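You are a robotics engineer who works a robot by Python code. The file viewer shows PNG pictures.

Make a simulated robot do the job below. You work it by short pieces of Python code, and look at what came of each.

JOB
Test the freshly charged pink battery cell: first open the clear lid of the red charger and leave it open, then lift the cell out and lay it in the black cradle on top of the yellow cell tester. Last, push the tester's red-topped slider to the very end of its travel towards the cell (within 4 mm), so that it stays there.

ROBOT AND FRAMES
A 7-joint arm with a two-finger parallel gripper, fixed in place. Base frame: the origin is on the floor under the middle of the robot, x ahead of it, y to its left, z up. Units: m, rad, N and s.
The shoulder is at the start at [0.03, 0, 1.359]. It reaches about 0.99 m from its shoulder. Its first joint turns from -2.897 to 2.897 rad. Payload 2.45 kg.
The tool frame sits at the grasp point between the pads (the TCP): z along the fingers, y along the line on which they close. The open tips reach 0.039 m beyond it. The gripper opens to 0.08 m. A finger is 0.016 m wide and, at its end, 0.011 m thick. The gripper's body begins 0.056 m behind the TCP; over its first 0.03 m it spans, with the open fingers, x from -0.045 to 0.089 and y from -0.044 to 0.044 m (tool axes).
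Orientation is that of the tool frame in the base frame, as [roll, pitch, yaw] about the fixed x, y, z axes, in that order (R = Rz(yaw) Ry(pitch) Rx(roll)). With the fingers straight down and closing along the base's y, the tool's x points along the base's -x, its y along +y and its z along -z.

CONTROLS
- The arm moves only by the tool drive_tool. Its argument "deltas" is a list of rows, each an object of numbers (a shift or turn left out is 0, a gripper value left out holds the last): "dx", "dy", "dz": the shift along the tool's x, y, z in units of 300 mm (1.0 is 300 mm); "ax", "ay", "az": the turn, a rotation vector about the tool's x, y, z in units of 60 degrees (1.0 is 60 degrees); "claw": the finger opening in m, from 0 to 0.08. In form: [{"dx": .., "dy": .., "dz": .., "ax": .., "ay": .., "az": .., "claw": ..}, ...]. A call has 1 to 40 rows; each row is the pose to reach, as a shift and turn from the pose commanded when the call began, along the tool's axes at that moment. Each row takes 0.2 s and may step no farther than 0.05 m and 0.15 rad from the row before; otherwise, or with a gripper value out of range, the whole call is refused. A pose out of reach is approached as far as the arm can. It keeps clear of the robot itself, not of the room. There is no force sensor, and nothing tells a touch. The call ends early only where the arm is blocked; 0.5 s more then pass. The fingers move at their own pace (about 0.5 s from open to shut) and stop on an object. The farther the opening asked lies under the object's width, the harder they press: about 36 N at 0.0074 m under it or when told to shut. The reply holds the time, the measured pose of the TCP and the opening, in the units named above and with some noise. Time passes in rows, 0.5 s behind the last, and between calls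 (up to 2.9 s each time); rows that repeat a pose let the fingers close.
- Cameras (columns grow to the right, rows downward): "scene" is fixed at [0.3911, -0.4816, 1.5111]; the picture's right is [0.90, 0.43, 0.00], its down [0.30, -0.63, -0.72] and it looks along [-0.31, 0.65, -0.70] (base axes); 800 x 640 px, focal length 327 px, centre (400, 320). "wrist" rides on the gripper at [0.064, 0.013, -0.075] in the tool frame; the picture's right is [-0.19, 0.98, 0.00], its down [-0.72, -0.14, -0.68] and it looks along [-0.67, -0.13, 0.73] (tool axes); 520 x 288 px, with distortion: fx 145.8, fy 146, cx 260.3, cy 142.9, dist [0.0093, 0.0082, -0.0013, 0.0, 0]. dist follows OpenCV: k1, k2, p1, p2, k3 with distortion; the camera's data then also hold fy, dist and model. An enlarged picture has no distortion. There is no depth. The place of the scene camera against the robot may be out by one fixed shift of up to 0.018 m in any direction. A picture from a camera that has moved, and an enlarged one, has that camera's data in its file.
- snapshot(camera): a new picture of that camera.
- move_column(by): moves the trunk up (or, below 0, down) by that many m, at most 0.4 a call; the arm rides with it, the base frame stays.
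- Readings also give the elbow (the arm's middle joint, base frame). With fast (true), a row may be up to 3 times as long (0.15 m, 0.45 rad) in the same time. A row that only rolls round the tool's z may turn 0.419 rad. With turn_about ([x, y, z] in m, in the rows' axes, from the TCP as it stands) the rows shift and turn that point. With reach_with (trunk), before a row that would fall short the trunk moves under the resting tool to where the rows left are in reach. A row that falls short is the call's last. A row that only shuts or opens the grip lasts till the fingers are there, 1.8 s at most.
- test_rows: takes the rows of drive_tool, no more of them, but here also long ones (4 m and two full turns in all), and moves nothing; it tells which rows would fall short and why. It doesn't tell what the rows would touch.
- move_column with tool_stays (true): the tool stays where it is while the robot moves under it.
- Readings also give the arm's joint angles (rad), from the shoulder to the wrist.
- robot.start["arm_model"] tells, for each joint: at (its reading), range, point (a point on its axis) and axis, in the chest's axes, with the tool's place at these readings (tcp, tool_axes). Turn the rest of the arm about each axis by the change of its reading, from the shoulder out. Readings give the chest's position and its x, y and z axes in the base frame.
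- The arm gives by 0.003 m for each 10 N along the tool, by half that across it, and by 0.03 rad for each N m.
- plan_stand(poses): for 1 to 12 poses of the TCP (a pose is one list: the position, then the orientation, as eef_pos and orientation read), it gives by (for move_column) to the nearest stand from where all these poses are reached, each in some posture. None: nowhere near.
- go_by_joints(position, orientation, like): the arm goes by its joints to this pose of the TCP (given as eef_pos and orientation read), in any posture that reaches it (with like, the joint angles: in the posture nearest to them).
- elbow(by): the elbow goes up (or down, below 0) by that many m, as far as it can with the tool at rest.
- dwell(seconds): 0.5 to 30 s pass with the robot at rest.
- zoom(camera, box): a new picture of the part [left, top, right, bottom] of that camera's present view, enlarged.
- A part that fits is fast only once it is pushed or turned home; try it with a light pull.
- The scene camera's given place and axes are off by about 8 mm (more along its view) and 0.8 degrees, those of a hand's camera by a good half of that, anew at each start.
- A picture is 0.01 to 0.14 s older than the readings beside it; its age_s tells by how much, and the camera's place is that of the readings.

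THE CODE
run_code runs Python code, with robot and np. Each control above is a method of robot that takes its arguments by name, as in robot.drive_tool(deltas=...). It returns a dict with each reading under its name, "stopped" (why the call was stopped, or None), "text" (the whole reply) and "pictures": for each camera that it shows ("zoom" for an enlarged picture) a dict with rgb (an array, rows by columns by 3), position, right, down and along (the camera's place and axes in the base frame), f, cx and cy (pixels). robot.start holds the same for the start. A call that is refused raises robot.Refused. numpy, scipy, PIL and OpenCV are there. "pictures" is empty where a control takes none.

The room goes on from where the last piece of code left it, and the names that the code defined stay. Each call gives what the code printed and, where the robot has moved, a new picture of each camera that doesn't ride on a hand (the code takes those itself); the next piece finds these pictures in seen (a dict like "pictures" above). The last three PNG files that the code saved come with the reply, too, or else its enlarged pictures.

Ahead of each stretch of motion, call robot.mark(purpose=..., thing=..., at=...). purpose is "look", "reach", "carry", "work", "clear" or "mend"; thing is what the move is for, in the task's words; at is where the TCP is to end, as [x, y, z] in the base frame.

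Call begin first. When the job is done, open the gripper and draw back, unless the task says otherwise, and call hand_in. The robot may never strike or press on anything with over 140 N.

Request:
begin()

```text
The code runs in /workdir/runs/start0.
time: 0.0
eef_pos: [0.1937, 0.403, 1.2001]
orientation: [3.141, 0.0, -3.141]
width: 0.08
joint angles: [-1.258, 0.449, -0.084, 2.164, 0.072, 0.532, 1.121]
elbow: [0.0973, 0.1993, 1.7099]
trunk travel left (down, up): [-0.388, 0.152]
chest position: [0.0004, 0.0007, 1.3578]
chest axes: [[1.0, 0.0003, -0.0002], [-0.0003, 1.0, -0.0002], [0.0002, 0.0002, 1.0]]
at 0 s; pictures: scene
```

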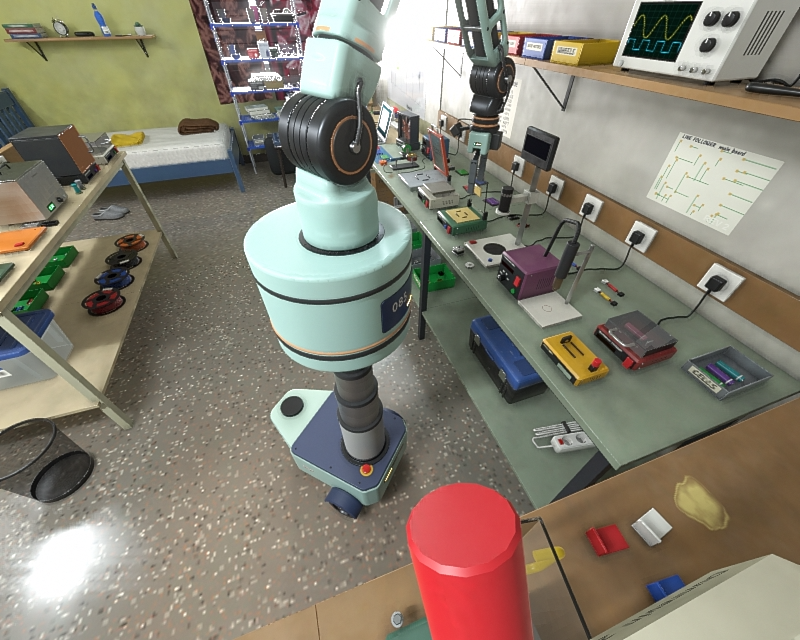

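```python
import json
from PIL import Image
print({k:v for k,v in robot.start.items() if k not in('pictures',)})
print({k:(v if k!='rgb' else v.shape) for k,v in robot.start['pictures']['scene'].items()})
z1=robot.zoom(camera='scene',box=[520,290,700,410])
z2=robot.zoom(camera='scene',box=[585,300,685,380])
z3=robot.zoom(camera='scene',box=[530,320,630,400])
print({k:(v if k!='rgb' else v.shape) for k,v in z1['pictures']['zoom'].items()})
```

```text
{'stopped': None, 'text': 'time: 0.0\neef_pos: [0.1937, 0.403, 1.2001]\norientation: [3.141, 0.0, -3.141]\nwidth: 0.08\njoint angles: [-1.258, 0.449, -0.084, 2.164, 0.072, 0.532, 1.121]\nelbow: [0.0973, 0.1993, 1.7099]\ntrunk travel left (down, up): [-0.388, 0.152]\nchest position: [0.0004, 0.0007, 1.3578]\nchest axes: [[1.0, 0.0003, -0.0002], [-0.0003, 1.0, -0.0002], [0.0002, 0.0002, 1.0]]', 'time': 0.0, 'eef_pos': [0.1937, 0.403, 1.2001], 'orientation': [3.141, 0.0, -3.141], 'width': 0.08, 'joint angles': [-1.258, 0.449, -0.084, 2.164, 0.072, 0.532, 1.121], 'elbow': [0.0973, 0.1993, 1.7099], 'trunk travel left (down, up)': [-0.388, 0.152], 'chest position': [0.0004, 0.0007, 1.3578], 'chest axes': [[1.0, 0.0003, -0.0002], [-0.0003, 1.0, -0.0002], [0.0002, 0.0002, 1.0]], 'arm_model': {'at': [-1.25891, 0.4482, -0.08412, 2.16421, 0.07191, 0.53163, 1.12068], 'range': [[-2.86234, 2.86234], [-1.46608, 2.05949], [-2.56563, 2.56563], [0.03491, 2.56563], [-2.86234, 2.86234], [-2.00713, 2.00713], [-3.00197, 3.00197]], 'point': [[0.0297, -0.0002, -0.1728], [0.0297, -0.0002, 0.0003], [0.0458, 0.0499, 0.11], [0.0976, 0.1998, 0.3488], [0.1363, 0.2864, 0.2655], [0.1924, 0.4026, 0.0461], [0.1924, 0.4026, -0.0239]], 'axis': [[0.0002, 0.0002, -1.0], [-0.9518, 0.3069, -0.0002], [0.1328, 0.4124, 0.9013], [-0.9251, 0.3779, -0.0366], [0.2206, 0.4567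, -0.8618], [-0.9006, 0.4347, -0.0001], [0.0003, 0.0002, -1.0]], 'slides': [False, False, False, False, False, False, False], 'tcp': [0.1925, 0.4027, -0.1576], 'tool_axes': [[-1.0, -0.0004, -0.0003], [-0.0004, 1.0, 0.0002], [0.0003, 0.0002, -1.0]]}}
{'position': array([ 0.3911, -0.4816,  1.5111]), 'right': array([0.9013, 0.4331, 0.    ]), 'down': array([ 0.3022, -0.6288, -0.7164]), 'along': array([-0.3103,  0.6458, -0.6977]), 'f': 327.3, 'cx': 400.0, 'cy': 320.0, 'age_s': 0.078, 'rgb': (640, 800, 3)}
{'position': array([ 0.3911, -0.4816,  1.5111]), 'right': array([0.9013, 0.4331, 0.    ]), 'down': array([ 0.3022, -0.6288, -0.7164]), 'along': array([-0.3103,  0.6458, -0.6977]), 'f': 1454.7, 'cx': -533.3, 'cy': 186.7, 'age_s': 0.078, 'rgb': (640, 800, 3)}
at 0 s; pictures: 002_zoom.png, 003_zoom.png, 004_zoom.png
```

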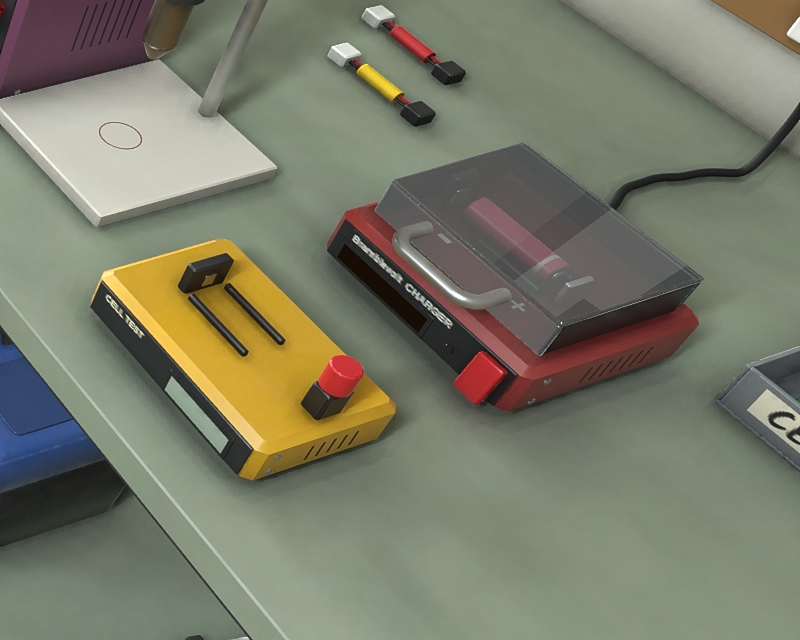

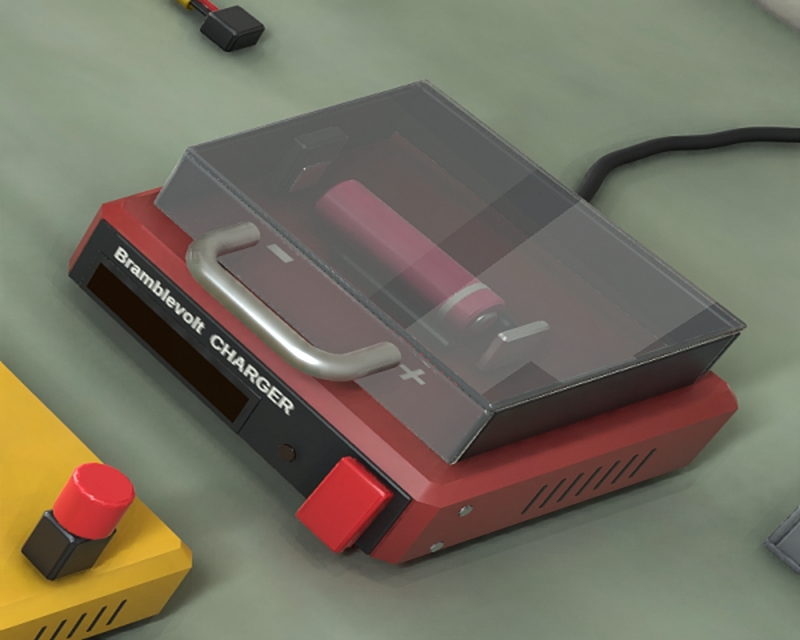

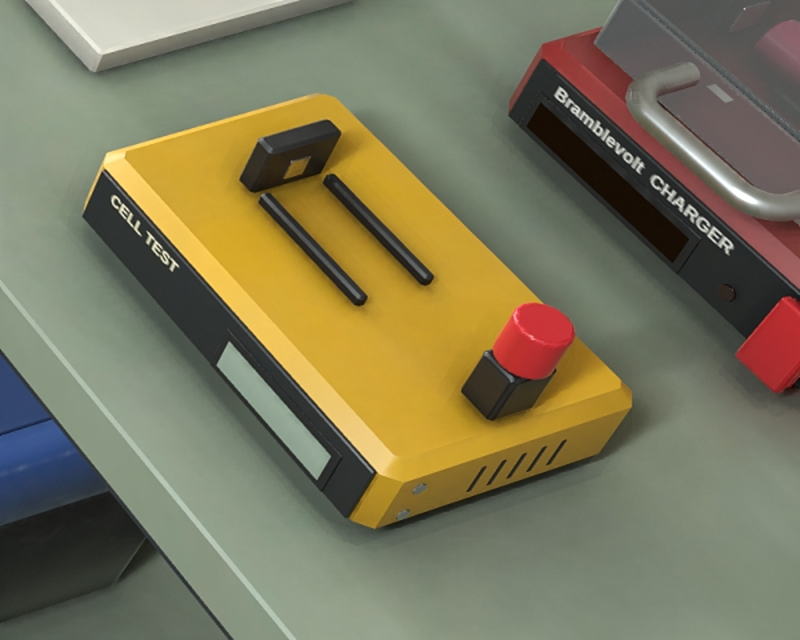

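```python
w=robot.snapshot(camera='wrist')
W0=w['pictures']['wrist']
print({k:(v if k!='rgb' else v.shape) for k,v in W0.items()})
Image.fromarray(W0['rgb']).resize((1560,864),Image.LANCZOS).save('w0.png')
z=robot.zoom(camera='scene',box=[400,100,800,420])
Image.fromarray(z['pictures']['zoom']['rgb']).save('s0.png')
```

```text
{'position': array([0.1288, 0.418 , 1.2764]), 'right': array([ 1.912e-01,  9.816e-01, -6.000e-04]), 'down': array([ 0.7181, -0.1394,  0.6819]), 'along': array([ 0.6692, -0.1308, -0.7314]), 'f': 145.8, 'cx': 260.3, 'cy': 142.9, 'fy': 146.0, 'dist': array([ 0.0093,  0.0082, -0.0013,  0.    ,  0.    ]), 'model': 'radial', 'age_s': 0.09, 'rgb': (288, 520, 3)}
at 0 s; pictures: w0.png, s0.png
```

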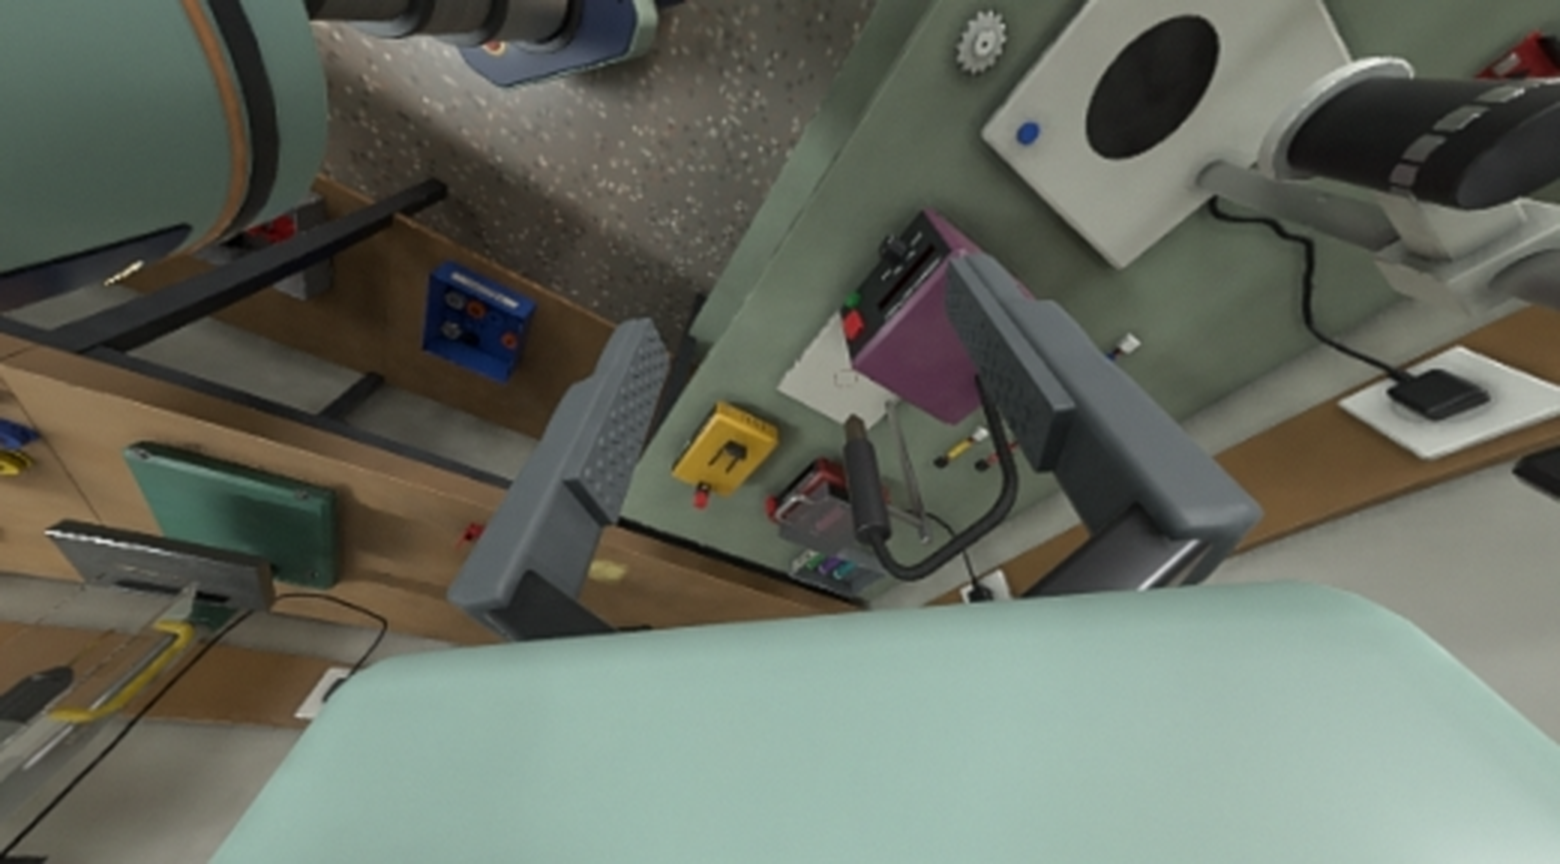

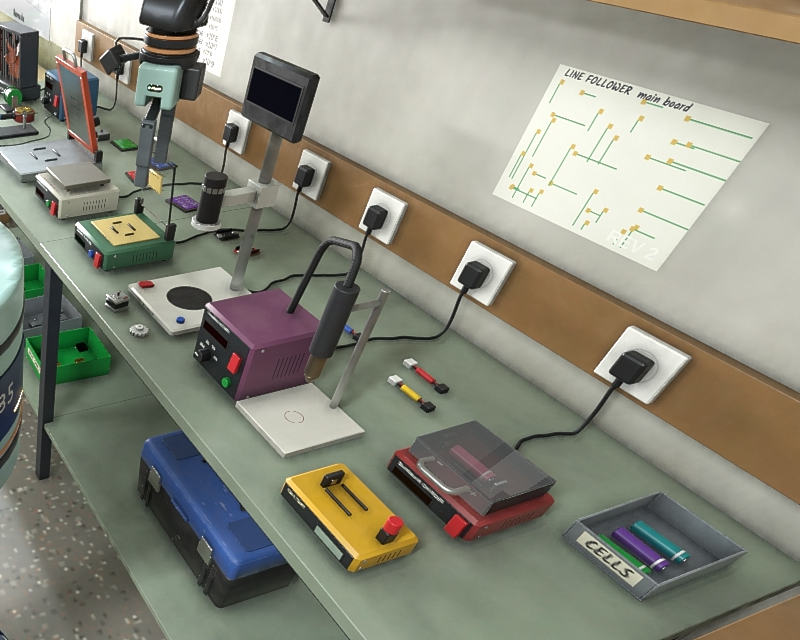

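```python
S1=z1['pictures']['zoom'];S2=z2['pictures']['zoom'];S3=z3['pictures']['zoom'];S0=z['pictures']['zoom']
def ray(P,u,v):
    x=(u-P['cx'])/P['f'];y=(v-P['cy'])/P.get('fy',P['f'])
    if 'dist' in P and P['dist'] is not None:
        import cv2
        K=np.array([[P['f'],0,P['cx']],[0,P.get('fy',P['f']),P['cy']],[0,0,1.]])
        x,y=cv2.undistortPoints(np.array([[[u,v]]],float),K,np.array(P['dist'],float))[0,0]
    d=np.array(P['along'])+x*np.array(P['right'])+y*np.array(P['down'])
    return np.array(P['position']),d/np.linalg.norm(d)
def proj(P,X):
    d=np.array(X)-P['position'];zz=d@P['along']
    x=d@P['right']/zz;y=d@P['down']/zz
    if 'dist' in P and P['dist'] is not None:
        k1,k2,p1,p2,k3=P['dist'];r2=x*x+y*y;f=1+k1*r2+k2*r2*r2+k3*r2**3
        x,y=x*f+2*p1*x*y+p2*(r2+2*x*x),y*f+p1*(r2+2*y*y)+2*p2*x*y
    return np.array([P['cx']+P['f']*x,P['cy']+P.get('fy',P['f'])*y])
def tri(*obs):
    A=np.zeros((3,3));b=np.zeros(3);rs=[]
    for P,u,v in obs:
        o,d=ray(P,u,v);M=np.eye(3)-np.outer(d,d);A+=M;b+=M@o;rs.append((o,M))
    X=np.linalg.solve(A,b)
    return X,[round(float(np.linalg.norm(M@(X-o))),4) for o,M in rs]
def onz(P,u,v,zz):
    o,d=ray(P,u,v);return o+d*(zz-o[2])/d[2]
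np.set_printoptions(precision=4,suppress=True)
a=robot.zoom(camera='wrist',box=[215,115,315,205]);WZ0=a['pictures']['zoom']
b=robot.zoom(camera='wrist',box=[255,0,405,135]);WZ1=b['pictures']['zoom']
for P in (WZ0,WZ1):print({k:(v if k!='rgb' else v.shape) for k,v in P.items()})
```

```text
{'position': array([0.1288, 0.418 , 1.2764]), 'right': array([ 0.1912,  0.9816, -0.0006]), 'down': array([ 0.7181, -0.1394,  0.6819]), 'along': array([ 0.6692, -0.1308, -0.7314]), 'f': 469.2, 'cx': 244.7, 'cy': 89.4, 'age_s': 0.09, 'rgb': (289, 520, 3)}
{'position': array([0.1288, 0.418 , 1.2764]), 'right': array([ 0.1912,  0.9816, -0.0006]), 'down': array([ 0.7181, -0.1394,  0.6819]), 'along': array([ 0.6692, -0.1308, -0.7314]), 'f': 318.0, 'cx': 110.5, 'cy': 305.2, 'age_s': 0.09, 'rgb': (289, 520, 3)}
at 0 s; pictures: 007_zoom.png, 008_zoom.png
```

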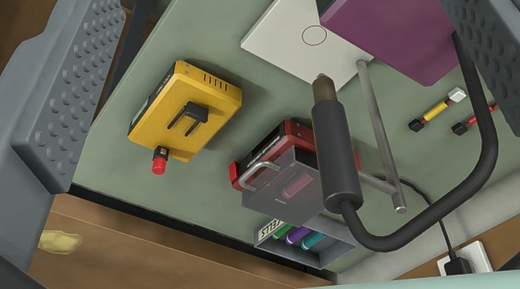

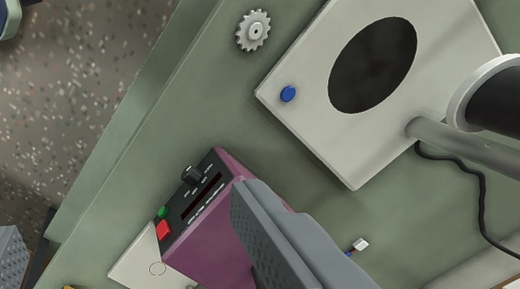

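```python
def wz(box,name,s=3):
    a=robot.zoom(camera='wrist',box=box)['pictures']['zoom']
    im=Image.fromarray(a['rgb']);im.resize((im.width*s,im.height*s),Image.BICUBIC).save(name)
    P=dict(a);P['f']=a['f']*s;P['cx']=(a['cx']+.5)*s-.5;P['cy']=(a['cy']+.5)*s-.5
    P['rgb']=np.array(Image.open(name))
    return P
WA=wz([215,128,302,176],'wa.png')
WB=wz([245,140,332,188],'wb.png')
print(WA['f'],WA['cx'],WA['cy'])
```

```text
2618.1000000000004 813.0999999999999 271.0
at 0 s; pictures: wa.png, wb.png
```

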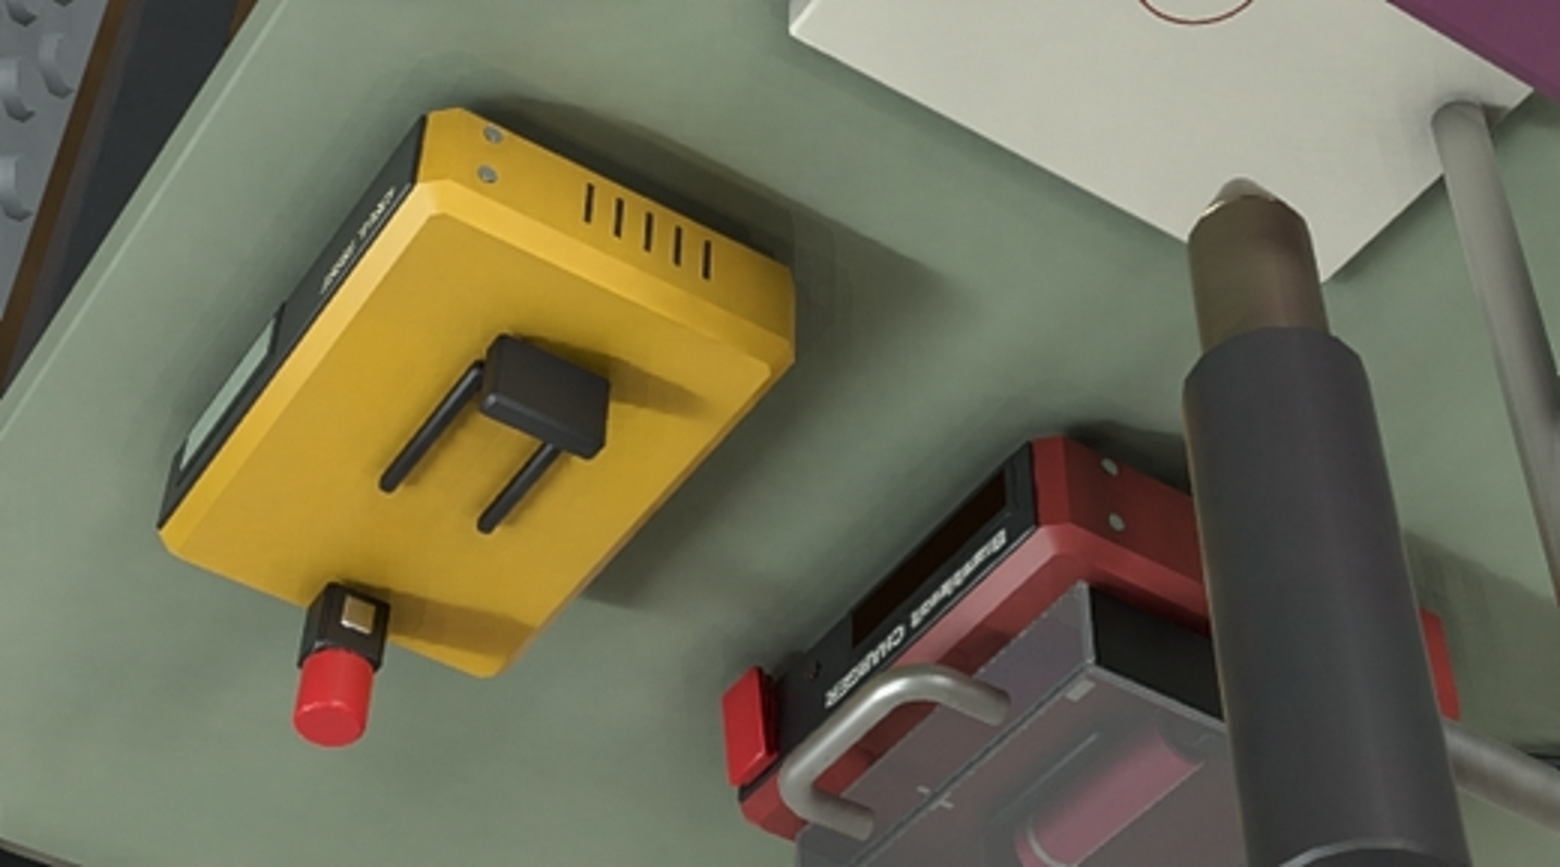

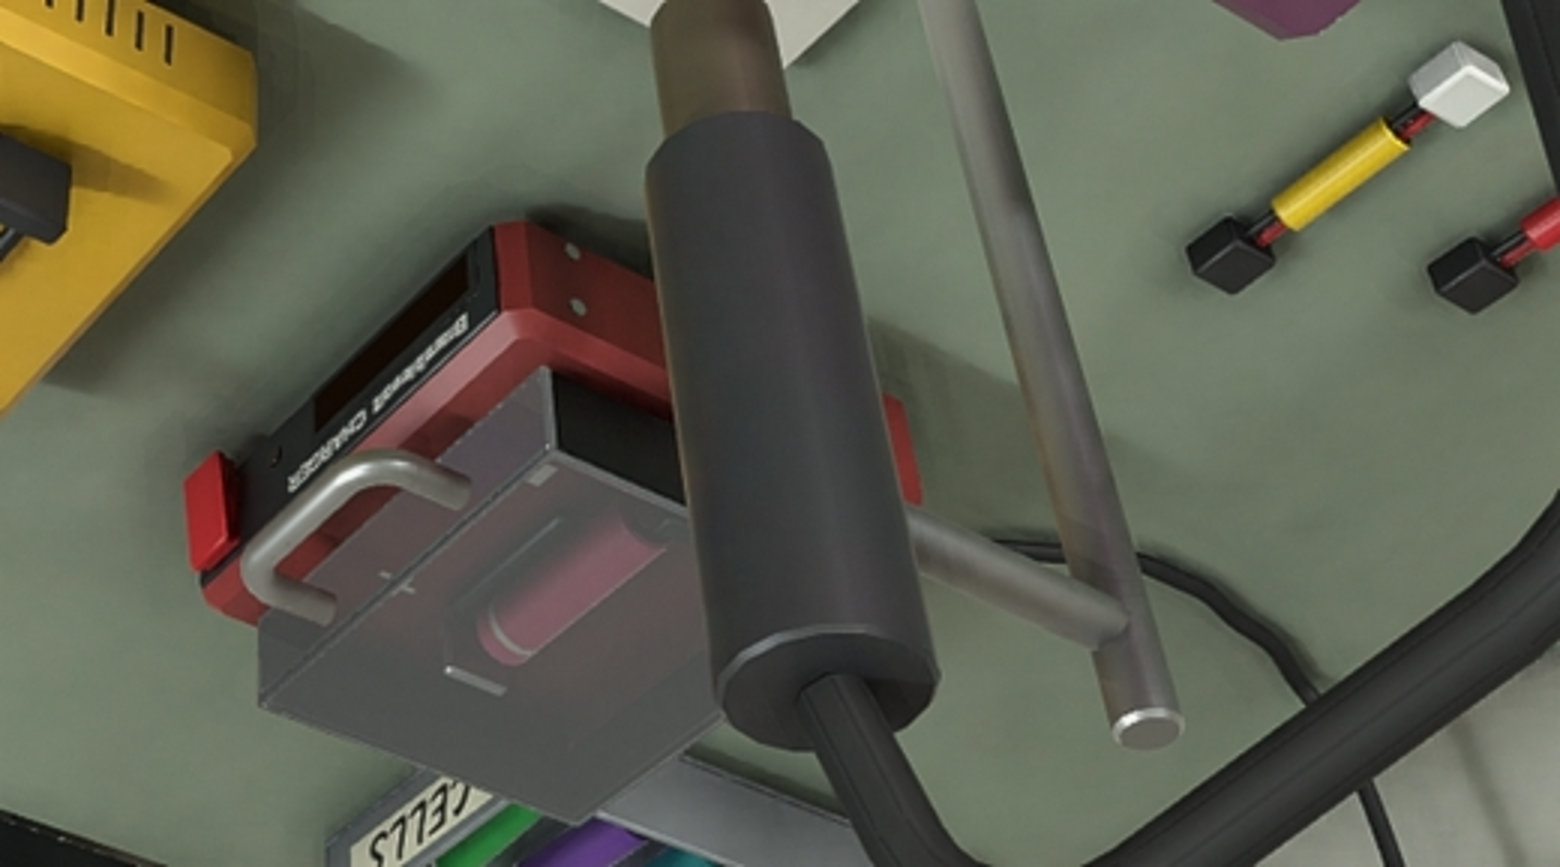

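```python
pts={
'lidFLtop':((S2,188,149),(WB,553,447)),
'lidFRtop':((S2,492,412),(WB,260,708)),
'lidBRtop':((S2,745,328),(WB,580,825)),
'lidFLbot':((S2,155,203),(WB,547,367)),
'lidFRbot':((S2,452,463),(WB,260,620)),
'hL':((S2,250,233),(WB,462,494)),
'hR':((S2,392,354),(WB,328,610)),
'plus':((S2,412,375),(WB,398,583)),
'slidertop':((S3,545,325),(WA,329,717)),
'railF':((S3,362,299),(WA,387,485)),
'railB':((S3,428,279),(WA,484,526)),
'poletop':((S0,386,291),(WB,1148,728)),
'yblack':((S1,418,108),(WB,1232,262)),
'ywhite':((S1,344,51),(WB,1465,92)),
'ringc':((S1,120,135),(WZ0,314,36)),
'gear':((S0,139,329),(WZ1,254,31)),
'blue':((S0,180,319),(WZ1,288,94)),
'guntop':((S0,347,286),(WB,830,685)),
}
X={}
for k,v in pts.items():
    X[k],r=tri(*v);print(k,X[k],r)
for a,b in (('lidFLtop','lidFRtop'),('lidFRtop','lidBRtop'),('hL','hR'),('railF','railB')):
    d=X[b]-X[a];print(a,b,d,np.linalg.norm(d),np.degrees(np.arctan2(d[1],d[0])))
```

```text
lidFLtop [0.6401 0.3851 0.8655] [0.0058, 0.0058]
lidFRtop [0.7318 0.2924 0.8681] [0.0076, 0.0076]
lidBRtop [0.8097 0.3716 0.8674] [0.0075, 0.0075]
lidFLbot [0.6407 0.3852 0.8386] [0.0064, 0.0064]
lidFRbot [0.7319 0.2928 0.8406] [0.0064, 0.0064]
hL [0.664  0.3592 0.8576] [0.0063, 0.0063]
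hR [0.7068 0.3167 0.858 ] [0.0061, 0.0061]
plus [0.7228 0.3332 0.8391] [0.0073, 0.0073]
slidertop [0.6172 0.1974 0.8728] [0.0053, 0.0053]
railF [0.5748 0.2209 0.8368] [0.0055, 0.0055]
railB [0.5941 0.2401 0.8366] [0.0057, 0.0057]
poletop [0.5351 0.4871 1.0222] [0.007, 0.007]
yblack [0.6797 0.5667 0.7998] [0.0059, 0.0059]
ywhite [0.6284 0.6212 0.7971] [0.0065, 0.0065]
ringc [0.4835 0.4336 0.8024] [0.0052, 0.0052]
gear [0.1784 0.5775 0.7887] [0.0008, 0.0008]
blue [0.2453 0.6191 0.8063] [0.0022, 0.0022]
guntop [0.48   0.4333 1.0438] [0.0059, 0.0059]
lidFLtop lidFRtop [ 0.0917 -0.0927  0.0026] 0.13040173679573103 -45.332313061807305
lidFRtop lidBRtop [ 0.0779  0.0792 -0.0007] 0.11111227741623075 45.453555677784266
hL hR [ 0.0428 -0.0425  0.0005] 0.0603535781696802 -44.80000920380272
railF railB [ 0.0193  0.0193 -0.0002] 0.027227481586978065 44.99744499677568
at 0 s; pictures: none, as the robot has not moved
```

```python
from scipy.spatial.transform import Rotation as Rot
from PIL import ImageDraw
def pose(r): return np.array(r['eef_pos'],float),Rot.from_euler('xyz',r['orientation']).as_matrix()
p0,R0=pose(w)
print(w['text'])
def overlay(P,pts,name,col=(255,0,0),r=4):
    im=Image.fromarray(P['rgb']).copy();d=ImageDraw.Draw(im)
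    for q in pts:
        u,v=proj(P,q);d.ellipse([u-r,v-r,u+r,v+r],outline=col)
    im.save(name)
def tips(p,R,wd):
    return [p+R@np.array([sx*.008,sy*(wd/2+t),.039]) for sy in(-1,1) for sx in(-1,1) for t in (0,.011)]
FL=wz([135,95,265,215],'fl.png');overlay(FL,tips(p0,R0,.08),'fl.png')
FR=wz([295,70,425,190],'fr.png');overlay(FR,tips(p0,R0,.08),'fr.png')
SG=robot.zoom(camera='scene',box=[425,100,550,200])['pictures']['zoom'];overlay(SG,tips(p0,R0,.08),'sg.png')
```

```text
Traceback (most recent call last):
  File "code6", line 4, in <module>
    p0,R0=pose(w)
          ~~~~^^^
  File "code6", line 3, in pose
    def pose(r): return np.array(r['eef_pos'],float),Rot.from_euler('xyz',r['orientation']).as_matrix()
                                 ~^^^^^^^^^^^
KeyError: 'eef_pos'
at 0 s; pictures: none, as the robot has not moved
```

```python
p0,R0=pose(robot.start)
print(w.keys(),w['text'])
def overlay(P,pts,name,col=(255,0,0),r=4):
    im=Image.fromarray(P['rgb']).copy();d=ImageDraw.Draw(im)
    for q in pts:
        u,v=proj(P,q);d.ellipse([u-r,v-r,u+r,v+r],outline=col)
    im.save(name)
def tips(p,R,wd):
    return [p+R@np.array([sx*.008,sy*(wd/2+t),.039]) for sy in(-1,1) for sx in(-1,1) for t in (0,.011)]
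FL=wz([150,95,280,175],'fl.png');overlay(FL,tips(p0,R0,.08),'fl.png')
FR=wz([275,70,405,165],'fr.png');overlay(FR,tips(p0,R0,.08),'fr.png')
SG=robot.zoom(camera='scene',box=[425,100,550,200])['pictures']['zoom'];overlay(SG,tips(p0,R0,.08),'sg.png')
print(R0.T@(W0['position']-p0),R0.T@W0['right'],R0.T@W0['down'],R0.T@W0['along'])
```

```text
dict_keys(['stopped', 'text', 'taken', 'pictures']) taken
[ 0.0649  0.0151 -0.0763] [-0.1918  0.9815  0.0012] [-0.718  -0.1394 -0.682 ] [-0.6691 -0.1316  0.7313]
at 0 s; pictures: fl.png, fr.png, sg.png
```

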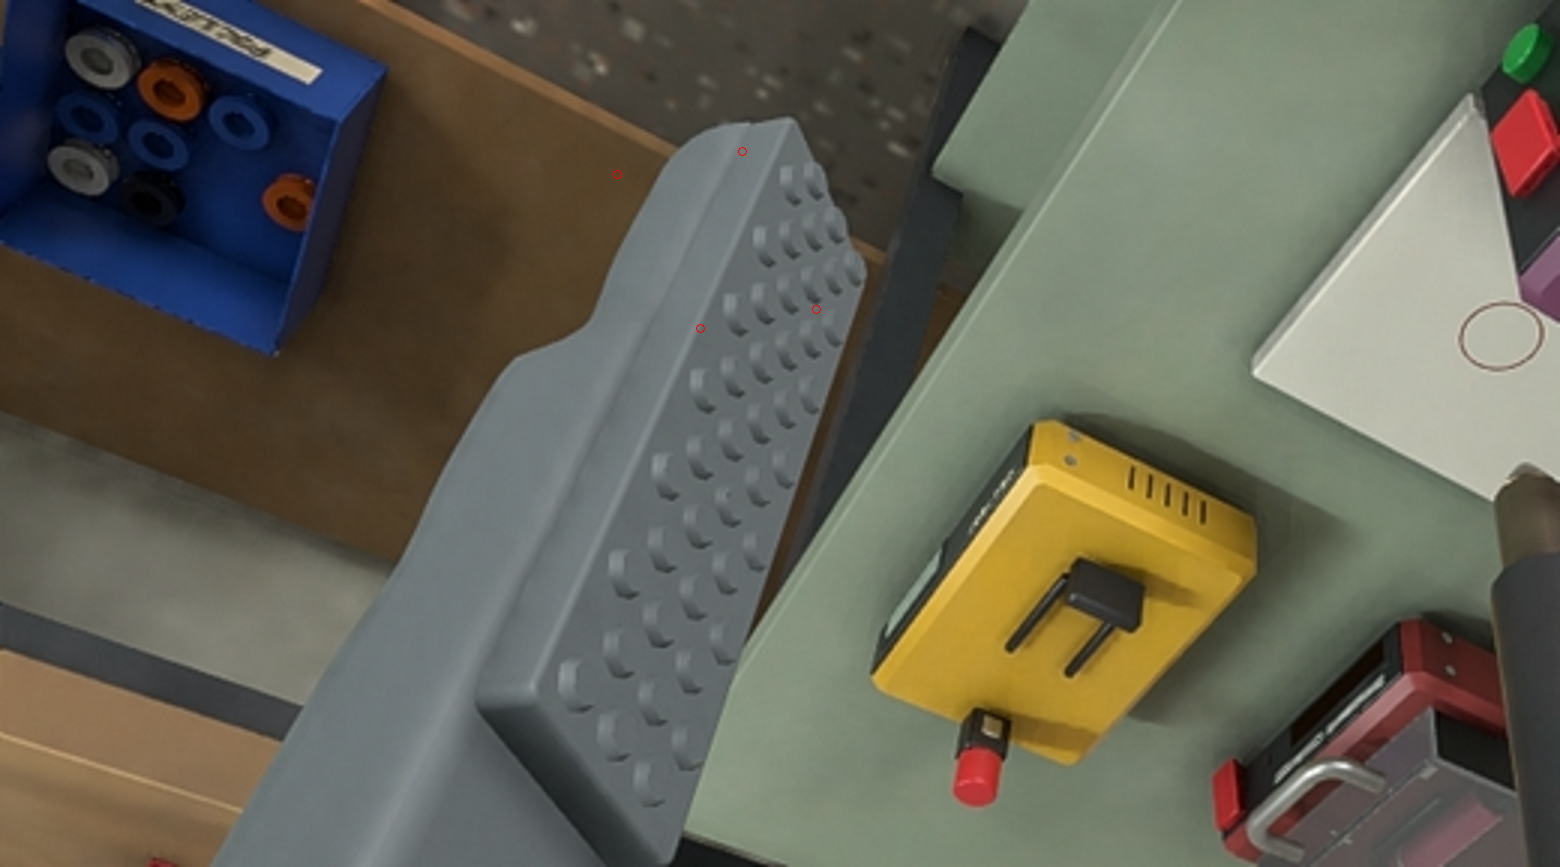

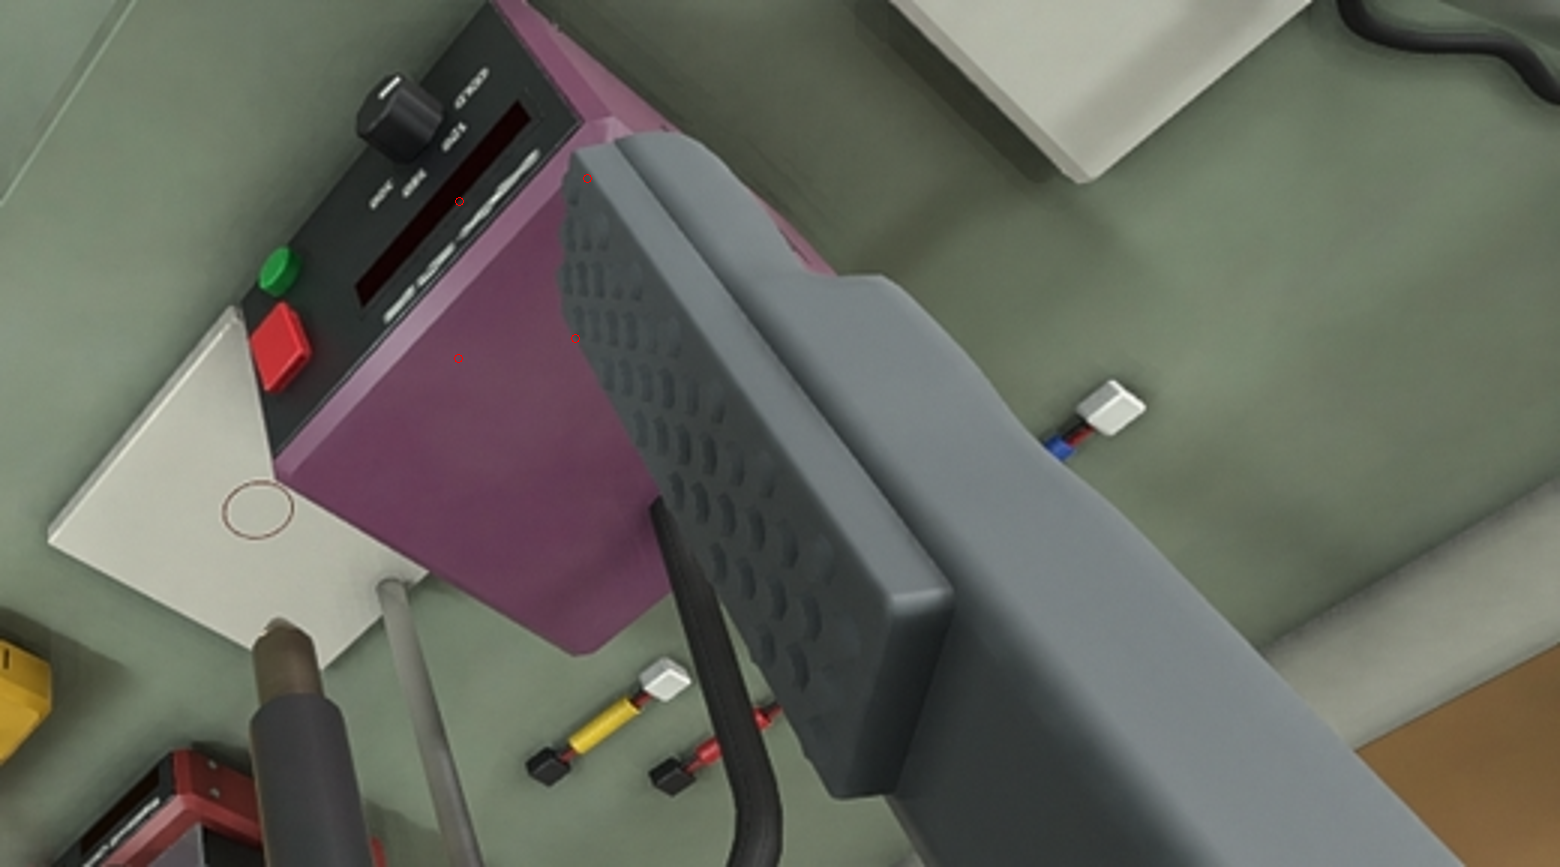

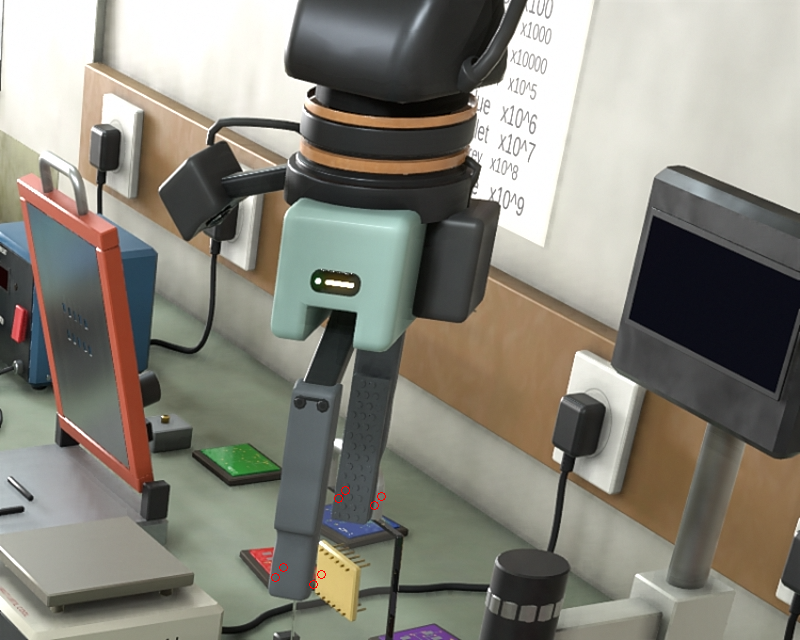

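```python
def toolx(P,p,R,u,v,x):
    o,d=ray(P,u,v);o=R.T@(o-p);d=R.T@d;return o+d*(x-o[0])/d[0]
for nm,P,q,x in (('Ltip+',FL,(795,119),.008),('Ltip-',FL,(866,280),-.008),('Lroot+',FL,(535,695),.008),('Lroot-',FL,(675,860),-.008),('Lroot+out',FL,(478,705),.008),('Ltipout',FL,(700,135),.008),
   ('Rtip+',FR,(575,150),.008),('Rtip-',FR,(560,300),-.008),('Rroot+',FR,(888,598),.008),('Rroot-',FR,(835,798),-.008),('Rroot+out',FR,(950,590),.008),('Rtipout',FR,(685,138),.008)):
    print(nm,toolx(P,p0,R0,*q,x),P['f'])
U=np.array([1,-1,0])/2**.5;N=np.array([1,1,0])/2**.5;Z=np.array([0,0,1.])
B=np.array([U,N,Z])
for k in X: print(k,B@X[k])
am=robot.start['arm_model']
P_=np.array(am['point']);print(np.linalg.norm(P_[3]-P_[1]),np.linalg.norm(P_[5]-P_[3]))
```

```text
Ltip+ [ 0.008  -0.0364  0.0431] 1583.3999999999999
Ltip- [-0.008  -0.0361  0.0424] 1583.3999999999999
Lroot+ [ 0.008  -0.0367 -0.0198] 1583.3999999999999
Lroot- [-0.008  -0.0362 -0.0197] 1583.3999999999999
Lroot+out [ 0.008 -0.04  -0.02 ] 1583.3999999999999
Ltipout [ 0.008  -0.0449  0.0434] 1583.3999999999999
Rtip+ [0.008  0.0516 0.045 ] 1336.8000000000002
Rtip- [-0.008   0.0516  0.0465] 1336.8000000000002
Rroot+ [ 0.008   0.0516 -0.0183] 1336.8000000000002
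Rroot- [-0.008   0.0513 -0.0195] 1336.8000000000002
Rroot+out [ 0.008   0.0549 -0.0184] 1336.8000000000002
Rtipout [0.008  0.0607 0.0433] 1336.8000000000002
lidFLtop [0.1803 0.725  0.8655]
lidFRtop [0.3107 0.7242 0.8681]
lidBRtop [0.3098 0.8353 0.8674]
lidFLbot [0.1806 0.7254 0.8386]
lidFRbot [0.3105 0.7246 0.8406]
hL [0.2156 0.7235 0.8576]
hR [0.2759 0.7237 0.858 ]
plus [0.2754 0.7467 0.8391]
slidertop [0.2969 0.576  0.8728]
railF [0.2503 0.5627 0.8368]
railB [0.2503 0.5899 0.8366]
poletop [0.034  0.7228 1.0222]
yblack [0.0799 0.8814 0.7998]
ywhite [0.0051 0.8836 0.7971]
ringc [0.0353 0.6485 0.8024]
gear [-0.2822  0.5345  0.7887]
blue [-0.2643  0.6113  0.8063]
guntop [0.033  0.6458 1.0438]
0.40750786495477603 0.3764866133078306
at 0 s; pictures: none, as the robot has not moved
```

```python
def W(u,n,z): return u*U+n*N+z*Z
def Rt(th,yaw=0):
    t=np.radians(th);zt=np.sin(t)*N-np.cos(t)*Z;yt=np.cos(t)*N+np.sin(t)*Z
    return Rot.from_rotvec([0,0,np.radians(yaw)]).as_matrix()@np.array([np.cross(yt,zt),yt,zt]).T
def pl(p,R): return list(map(float,p))+list(map(float,Rot.from_matrix(R).as_euler('xyz')))
def at(q,th,d=.035): R=Rt(th);return q-d*R[:,2],R
ps=[at(W(.245,.70,.858),45),at(W(.245,.87,.99),45),at(W(.245,.78,.85),8),at(W(.225,.576,.843),8),at(W(.245,.78,.92),8)]
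print(robot.plan_stand(poses=[pl(*q) for q in ps])['text'])
print(robot.plan_stand(poses=[pl(*at(W(.245,.78,.85),3))])['text'])
# side view of lid enhanced
im=S2['rgb'].astype(float);im=np.clip((im-30)*2.0,0,255).astype(np.uint8)
Image.fromarray(im).resize((1600,1280),Image.BICUBIC).save('enh.png')
for nm,P,q in (('benchedge',S0,(200,410)),('benchedge',S0,(340,625)),('wallfoot',S0,(620,425)),('hose',S0,(340,240))):
    print(nm,B@onz(P,*q,.79))
```

```text
by: None
by: None
benchedge [-0.0392  0.5175  0.79  ]
benchedge [0.3623 0.4664 0.79  ]
wallfoot [0.2174 1.1386 0.79  ]
hose [-0.445   1.1376  0.79  ]
at 0 s; pictures: scene, enh.png
```

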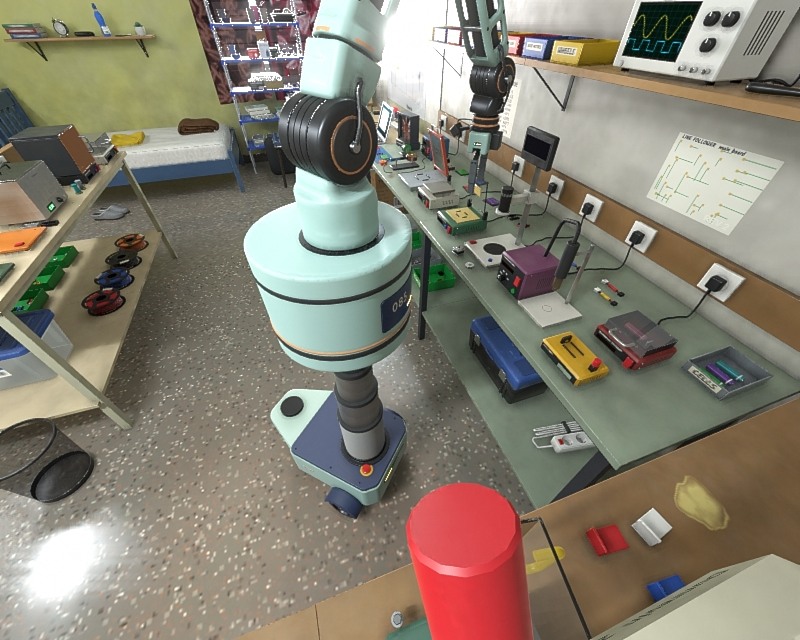

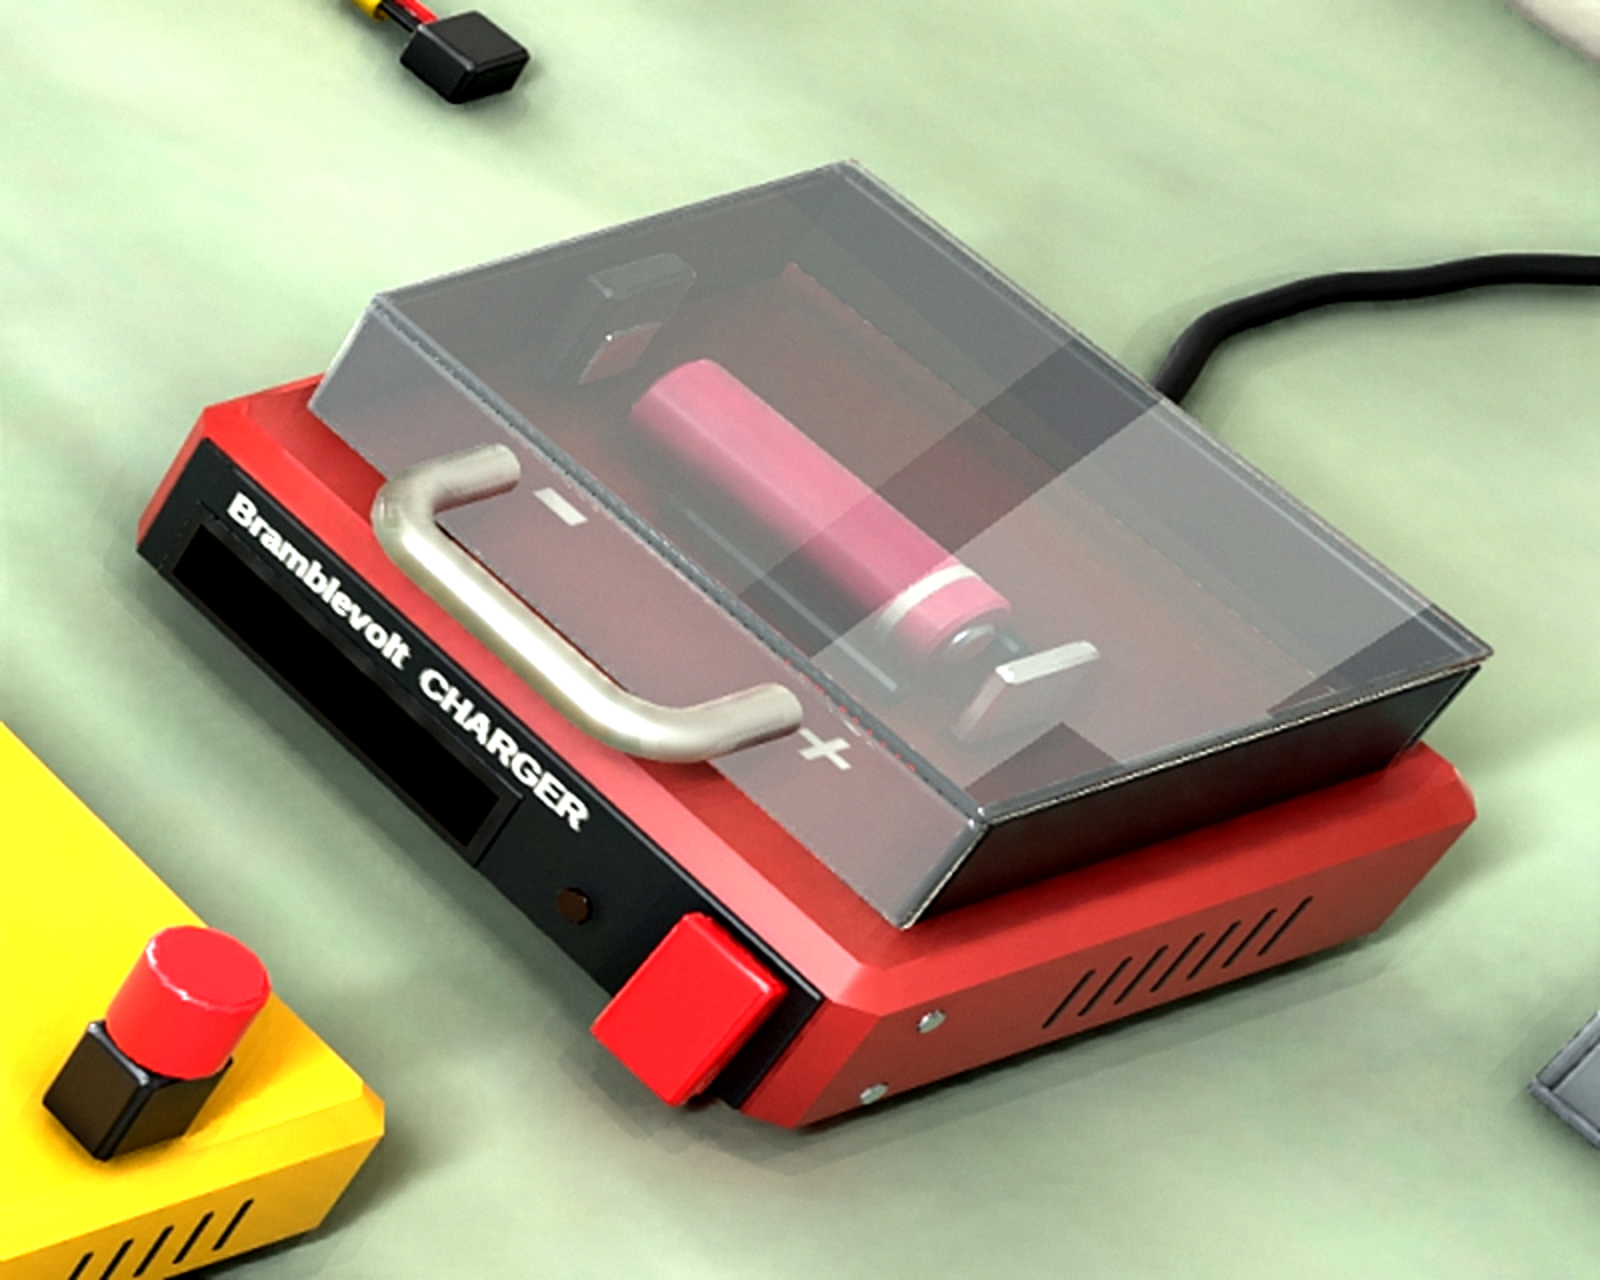

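```python
for nm,q,ths in (('handle',W(.245,.70,.858),(30,45)),('open',W(.245,.87,.99),(35,45,55)),('cell',W(.245,.78,.85),(5,8,12,16,20,25,30)),('cellup',W(.245,.78,.92),(8,12,16,20)),('cradle',W(.225,.576,.843),(0,8,15))):
    for th in ths:
        print(nm,th,robot.plan_stand(poses=[pl(*at(q,th))])['text'])
```

```text
handle 30 by: -0.1
handle 45 by: -0.1
open 35 by: None
open 45 by: -0.2
open 55 by: -0.2
cell 5 by: None
cell 8 by: None
cell 12 by: -0.3
cell 16 by: -0.2
cell 20 by: -0.2
cell 25 by: -0.2
cell 30 by: -0.3
cellup 8 by: None
cellup 12 by: -0.2
cellup 16 by: -0.2
cellup 20 by: -0.2
cradle 0 by: -0.1
cradle 8 by: 0.0
cradle 15 by: 0.0
at 0 s; pictures: scene
```

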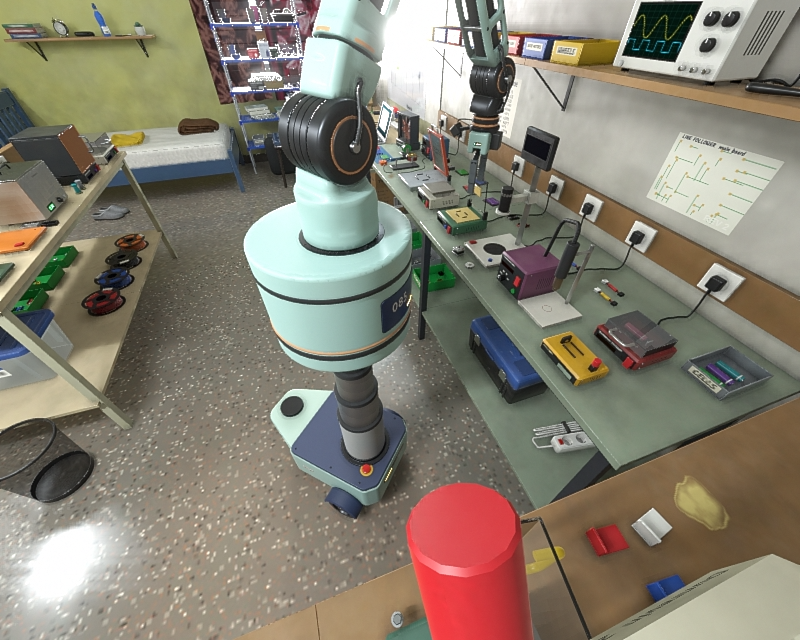

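```python
from scipy.spatial.transform import Slerp
from scipy.interpolate import CubicSpline
CMD={'p':np.array([0.1932,0.4030,1.2001]),'R':Rot.from_euler('xyz',[np.pi,0,np.pi]).as_matrix(),'w':.08}
def rows_of(path):
    out=[]
    for p,R,wd in path:
        d=CMD['R'].T@(p-CMD['p'])/.3;a=Rot.from_matrix(CMD['R'].T@R).as_rotvec()/np.radians(60)
        out.append(dict(dx=float(d[0]),dy=float(d[1]),dz=float(d[2]),ax=float(a[0]),ay=float(a[1]),az=float(a[2]),claw=float(np.clip(wd,0,.08))))
    return out
def steps(path):
    ps=[CMD['p']]+[q[0] for q in path];Rs=[CMD['R']]+[q[1] for q in path]
    return max(np.linalg.norm(ps[i+1]-ps[i]) for i in range(len(path))),max(Rot.from_matrix(Rs[i].T@Rs[i+1]).magnitude() for i in range(len(path)))
LOG=[]
def show(r):
    p,R=pose(r);print('stopped',r['stopped'],'t',r['time'],'w',r['width'],'unz',B@p,'err(unz)',B@(p-CMD['p']),'rot err',B@Rot.from_matrix(R@CMD['R'].T).as_rotvec())
    print('q',r['joint angles'],'elbow',B@np.array(r['elbow']),'chest',r['chest position'])
    global LAST;LAST=r
def go(path):
    r=robot.drive_tool(deltas=rows_of(path))
    CMD['p'],CMD['R'],CMD['w']=path[-1][0].copy(),path[-1][1].copy(),path[-1][2]
    show(r);LOG.append(r)
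    if r['stopped']:print(r['text'])
    return r
def ease(n):
    t=np.arange(1,n+1)/n;return .5-.5*np.cos(np.pi*t)
def bez(ctrl,s):
    c=[np.array(x,float) for x in ctrl]
    while len(c)>1:c=[(1-s)*c[i]+s*c[i+1] for i in range(len(c)-1)]
    return c[0]
def curve(ctrl,R1,w1,n,R0=None,w0=None):
    R0=CMD['R'] if R0 is None else R0;w0=CMD['w'] if w0 is None else w0
    sl=Slerp([0,1],Rot.from_matrix([R0,R1]))
    return [(bez(ctrl,s),sl(min(s,1)).as_matrix(),w1) for s in ease(n)]
pre,Rh=at(W(.245,.70,.858),45,.035+.09)
print(B@pre)
path=curve([CMD['p'],W(.10,.45,1.2),pre+.25*Z],Rh,.03,16)
print(steps(path))
print(robot.test_rows(deltas=rows_of(path))['text'])
```

```text
[0.245  0.6116 0.9464]
(np.float64(0.04297671479885124), 0.10691503851663288)
every row is in reach
at 0 s; pictures: scene
```

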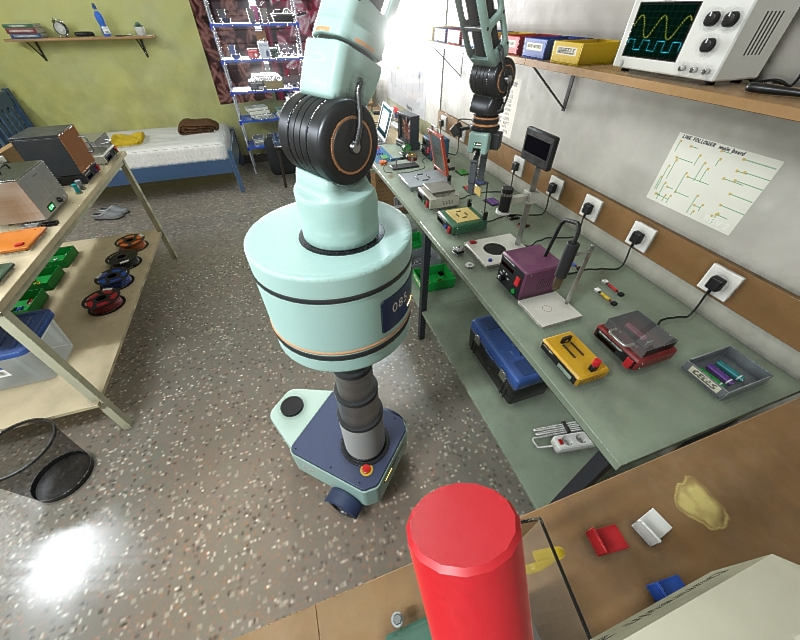

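```python
robot.mark(purpose='reach',thing='clear lid of the red charger (its handle)',at=[float(x) for x in at(W(.245,.70,.858),45)[0]])
r1=go(path)
W1=robot.snapshot(camera='wrist')['pictures']['wrist']
Image.fromarray(W1['rgb']).resize((1560,864),Image.LANCZOS).save('w1.png')
for k in ('lidFLtop','lidBRtop','slidertop','railF'):print(k,proj(W1,X[k]))
```

```text
stopped None t 4.0 w 0.0302 unz [0.2444 0.6121 1.1972] err(unz) [-0.0006  0.0005  0.0008] rot err [-0.0018 -0.001   0.0048]
q [0.232, 0.819, 0.714, 1.962, 0.267, -0.182, 0.625] elbow [0.2773 0.2111 1.6147] chest [0.0003, 0.0005, 1.3578]
lidFLtop [181.2506  25.9967]
lidBRtop [239.7021  72.3164]
slidertop [148.8001 110.5756]
railF [121.1837  89.1449]
at 4 s; pictures: scene, w1.png
```

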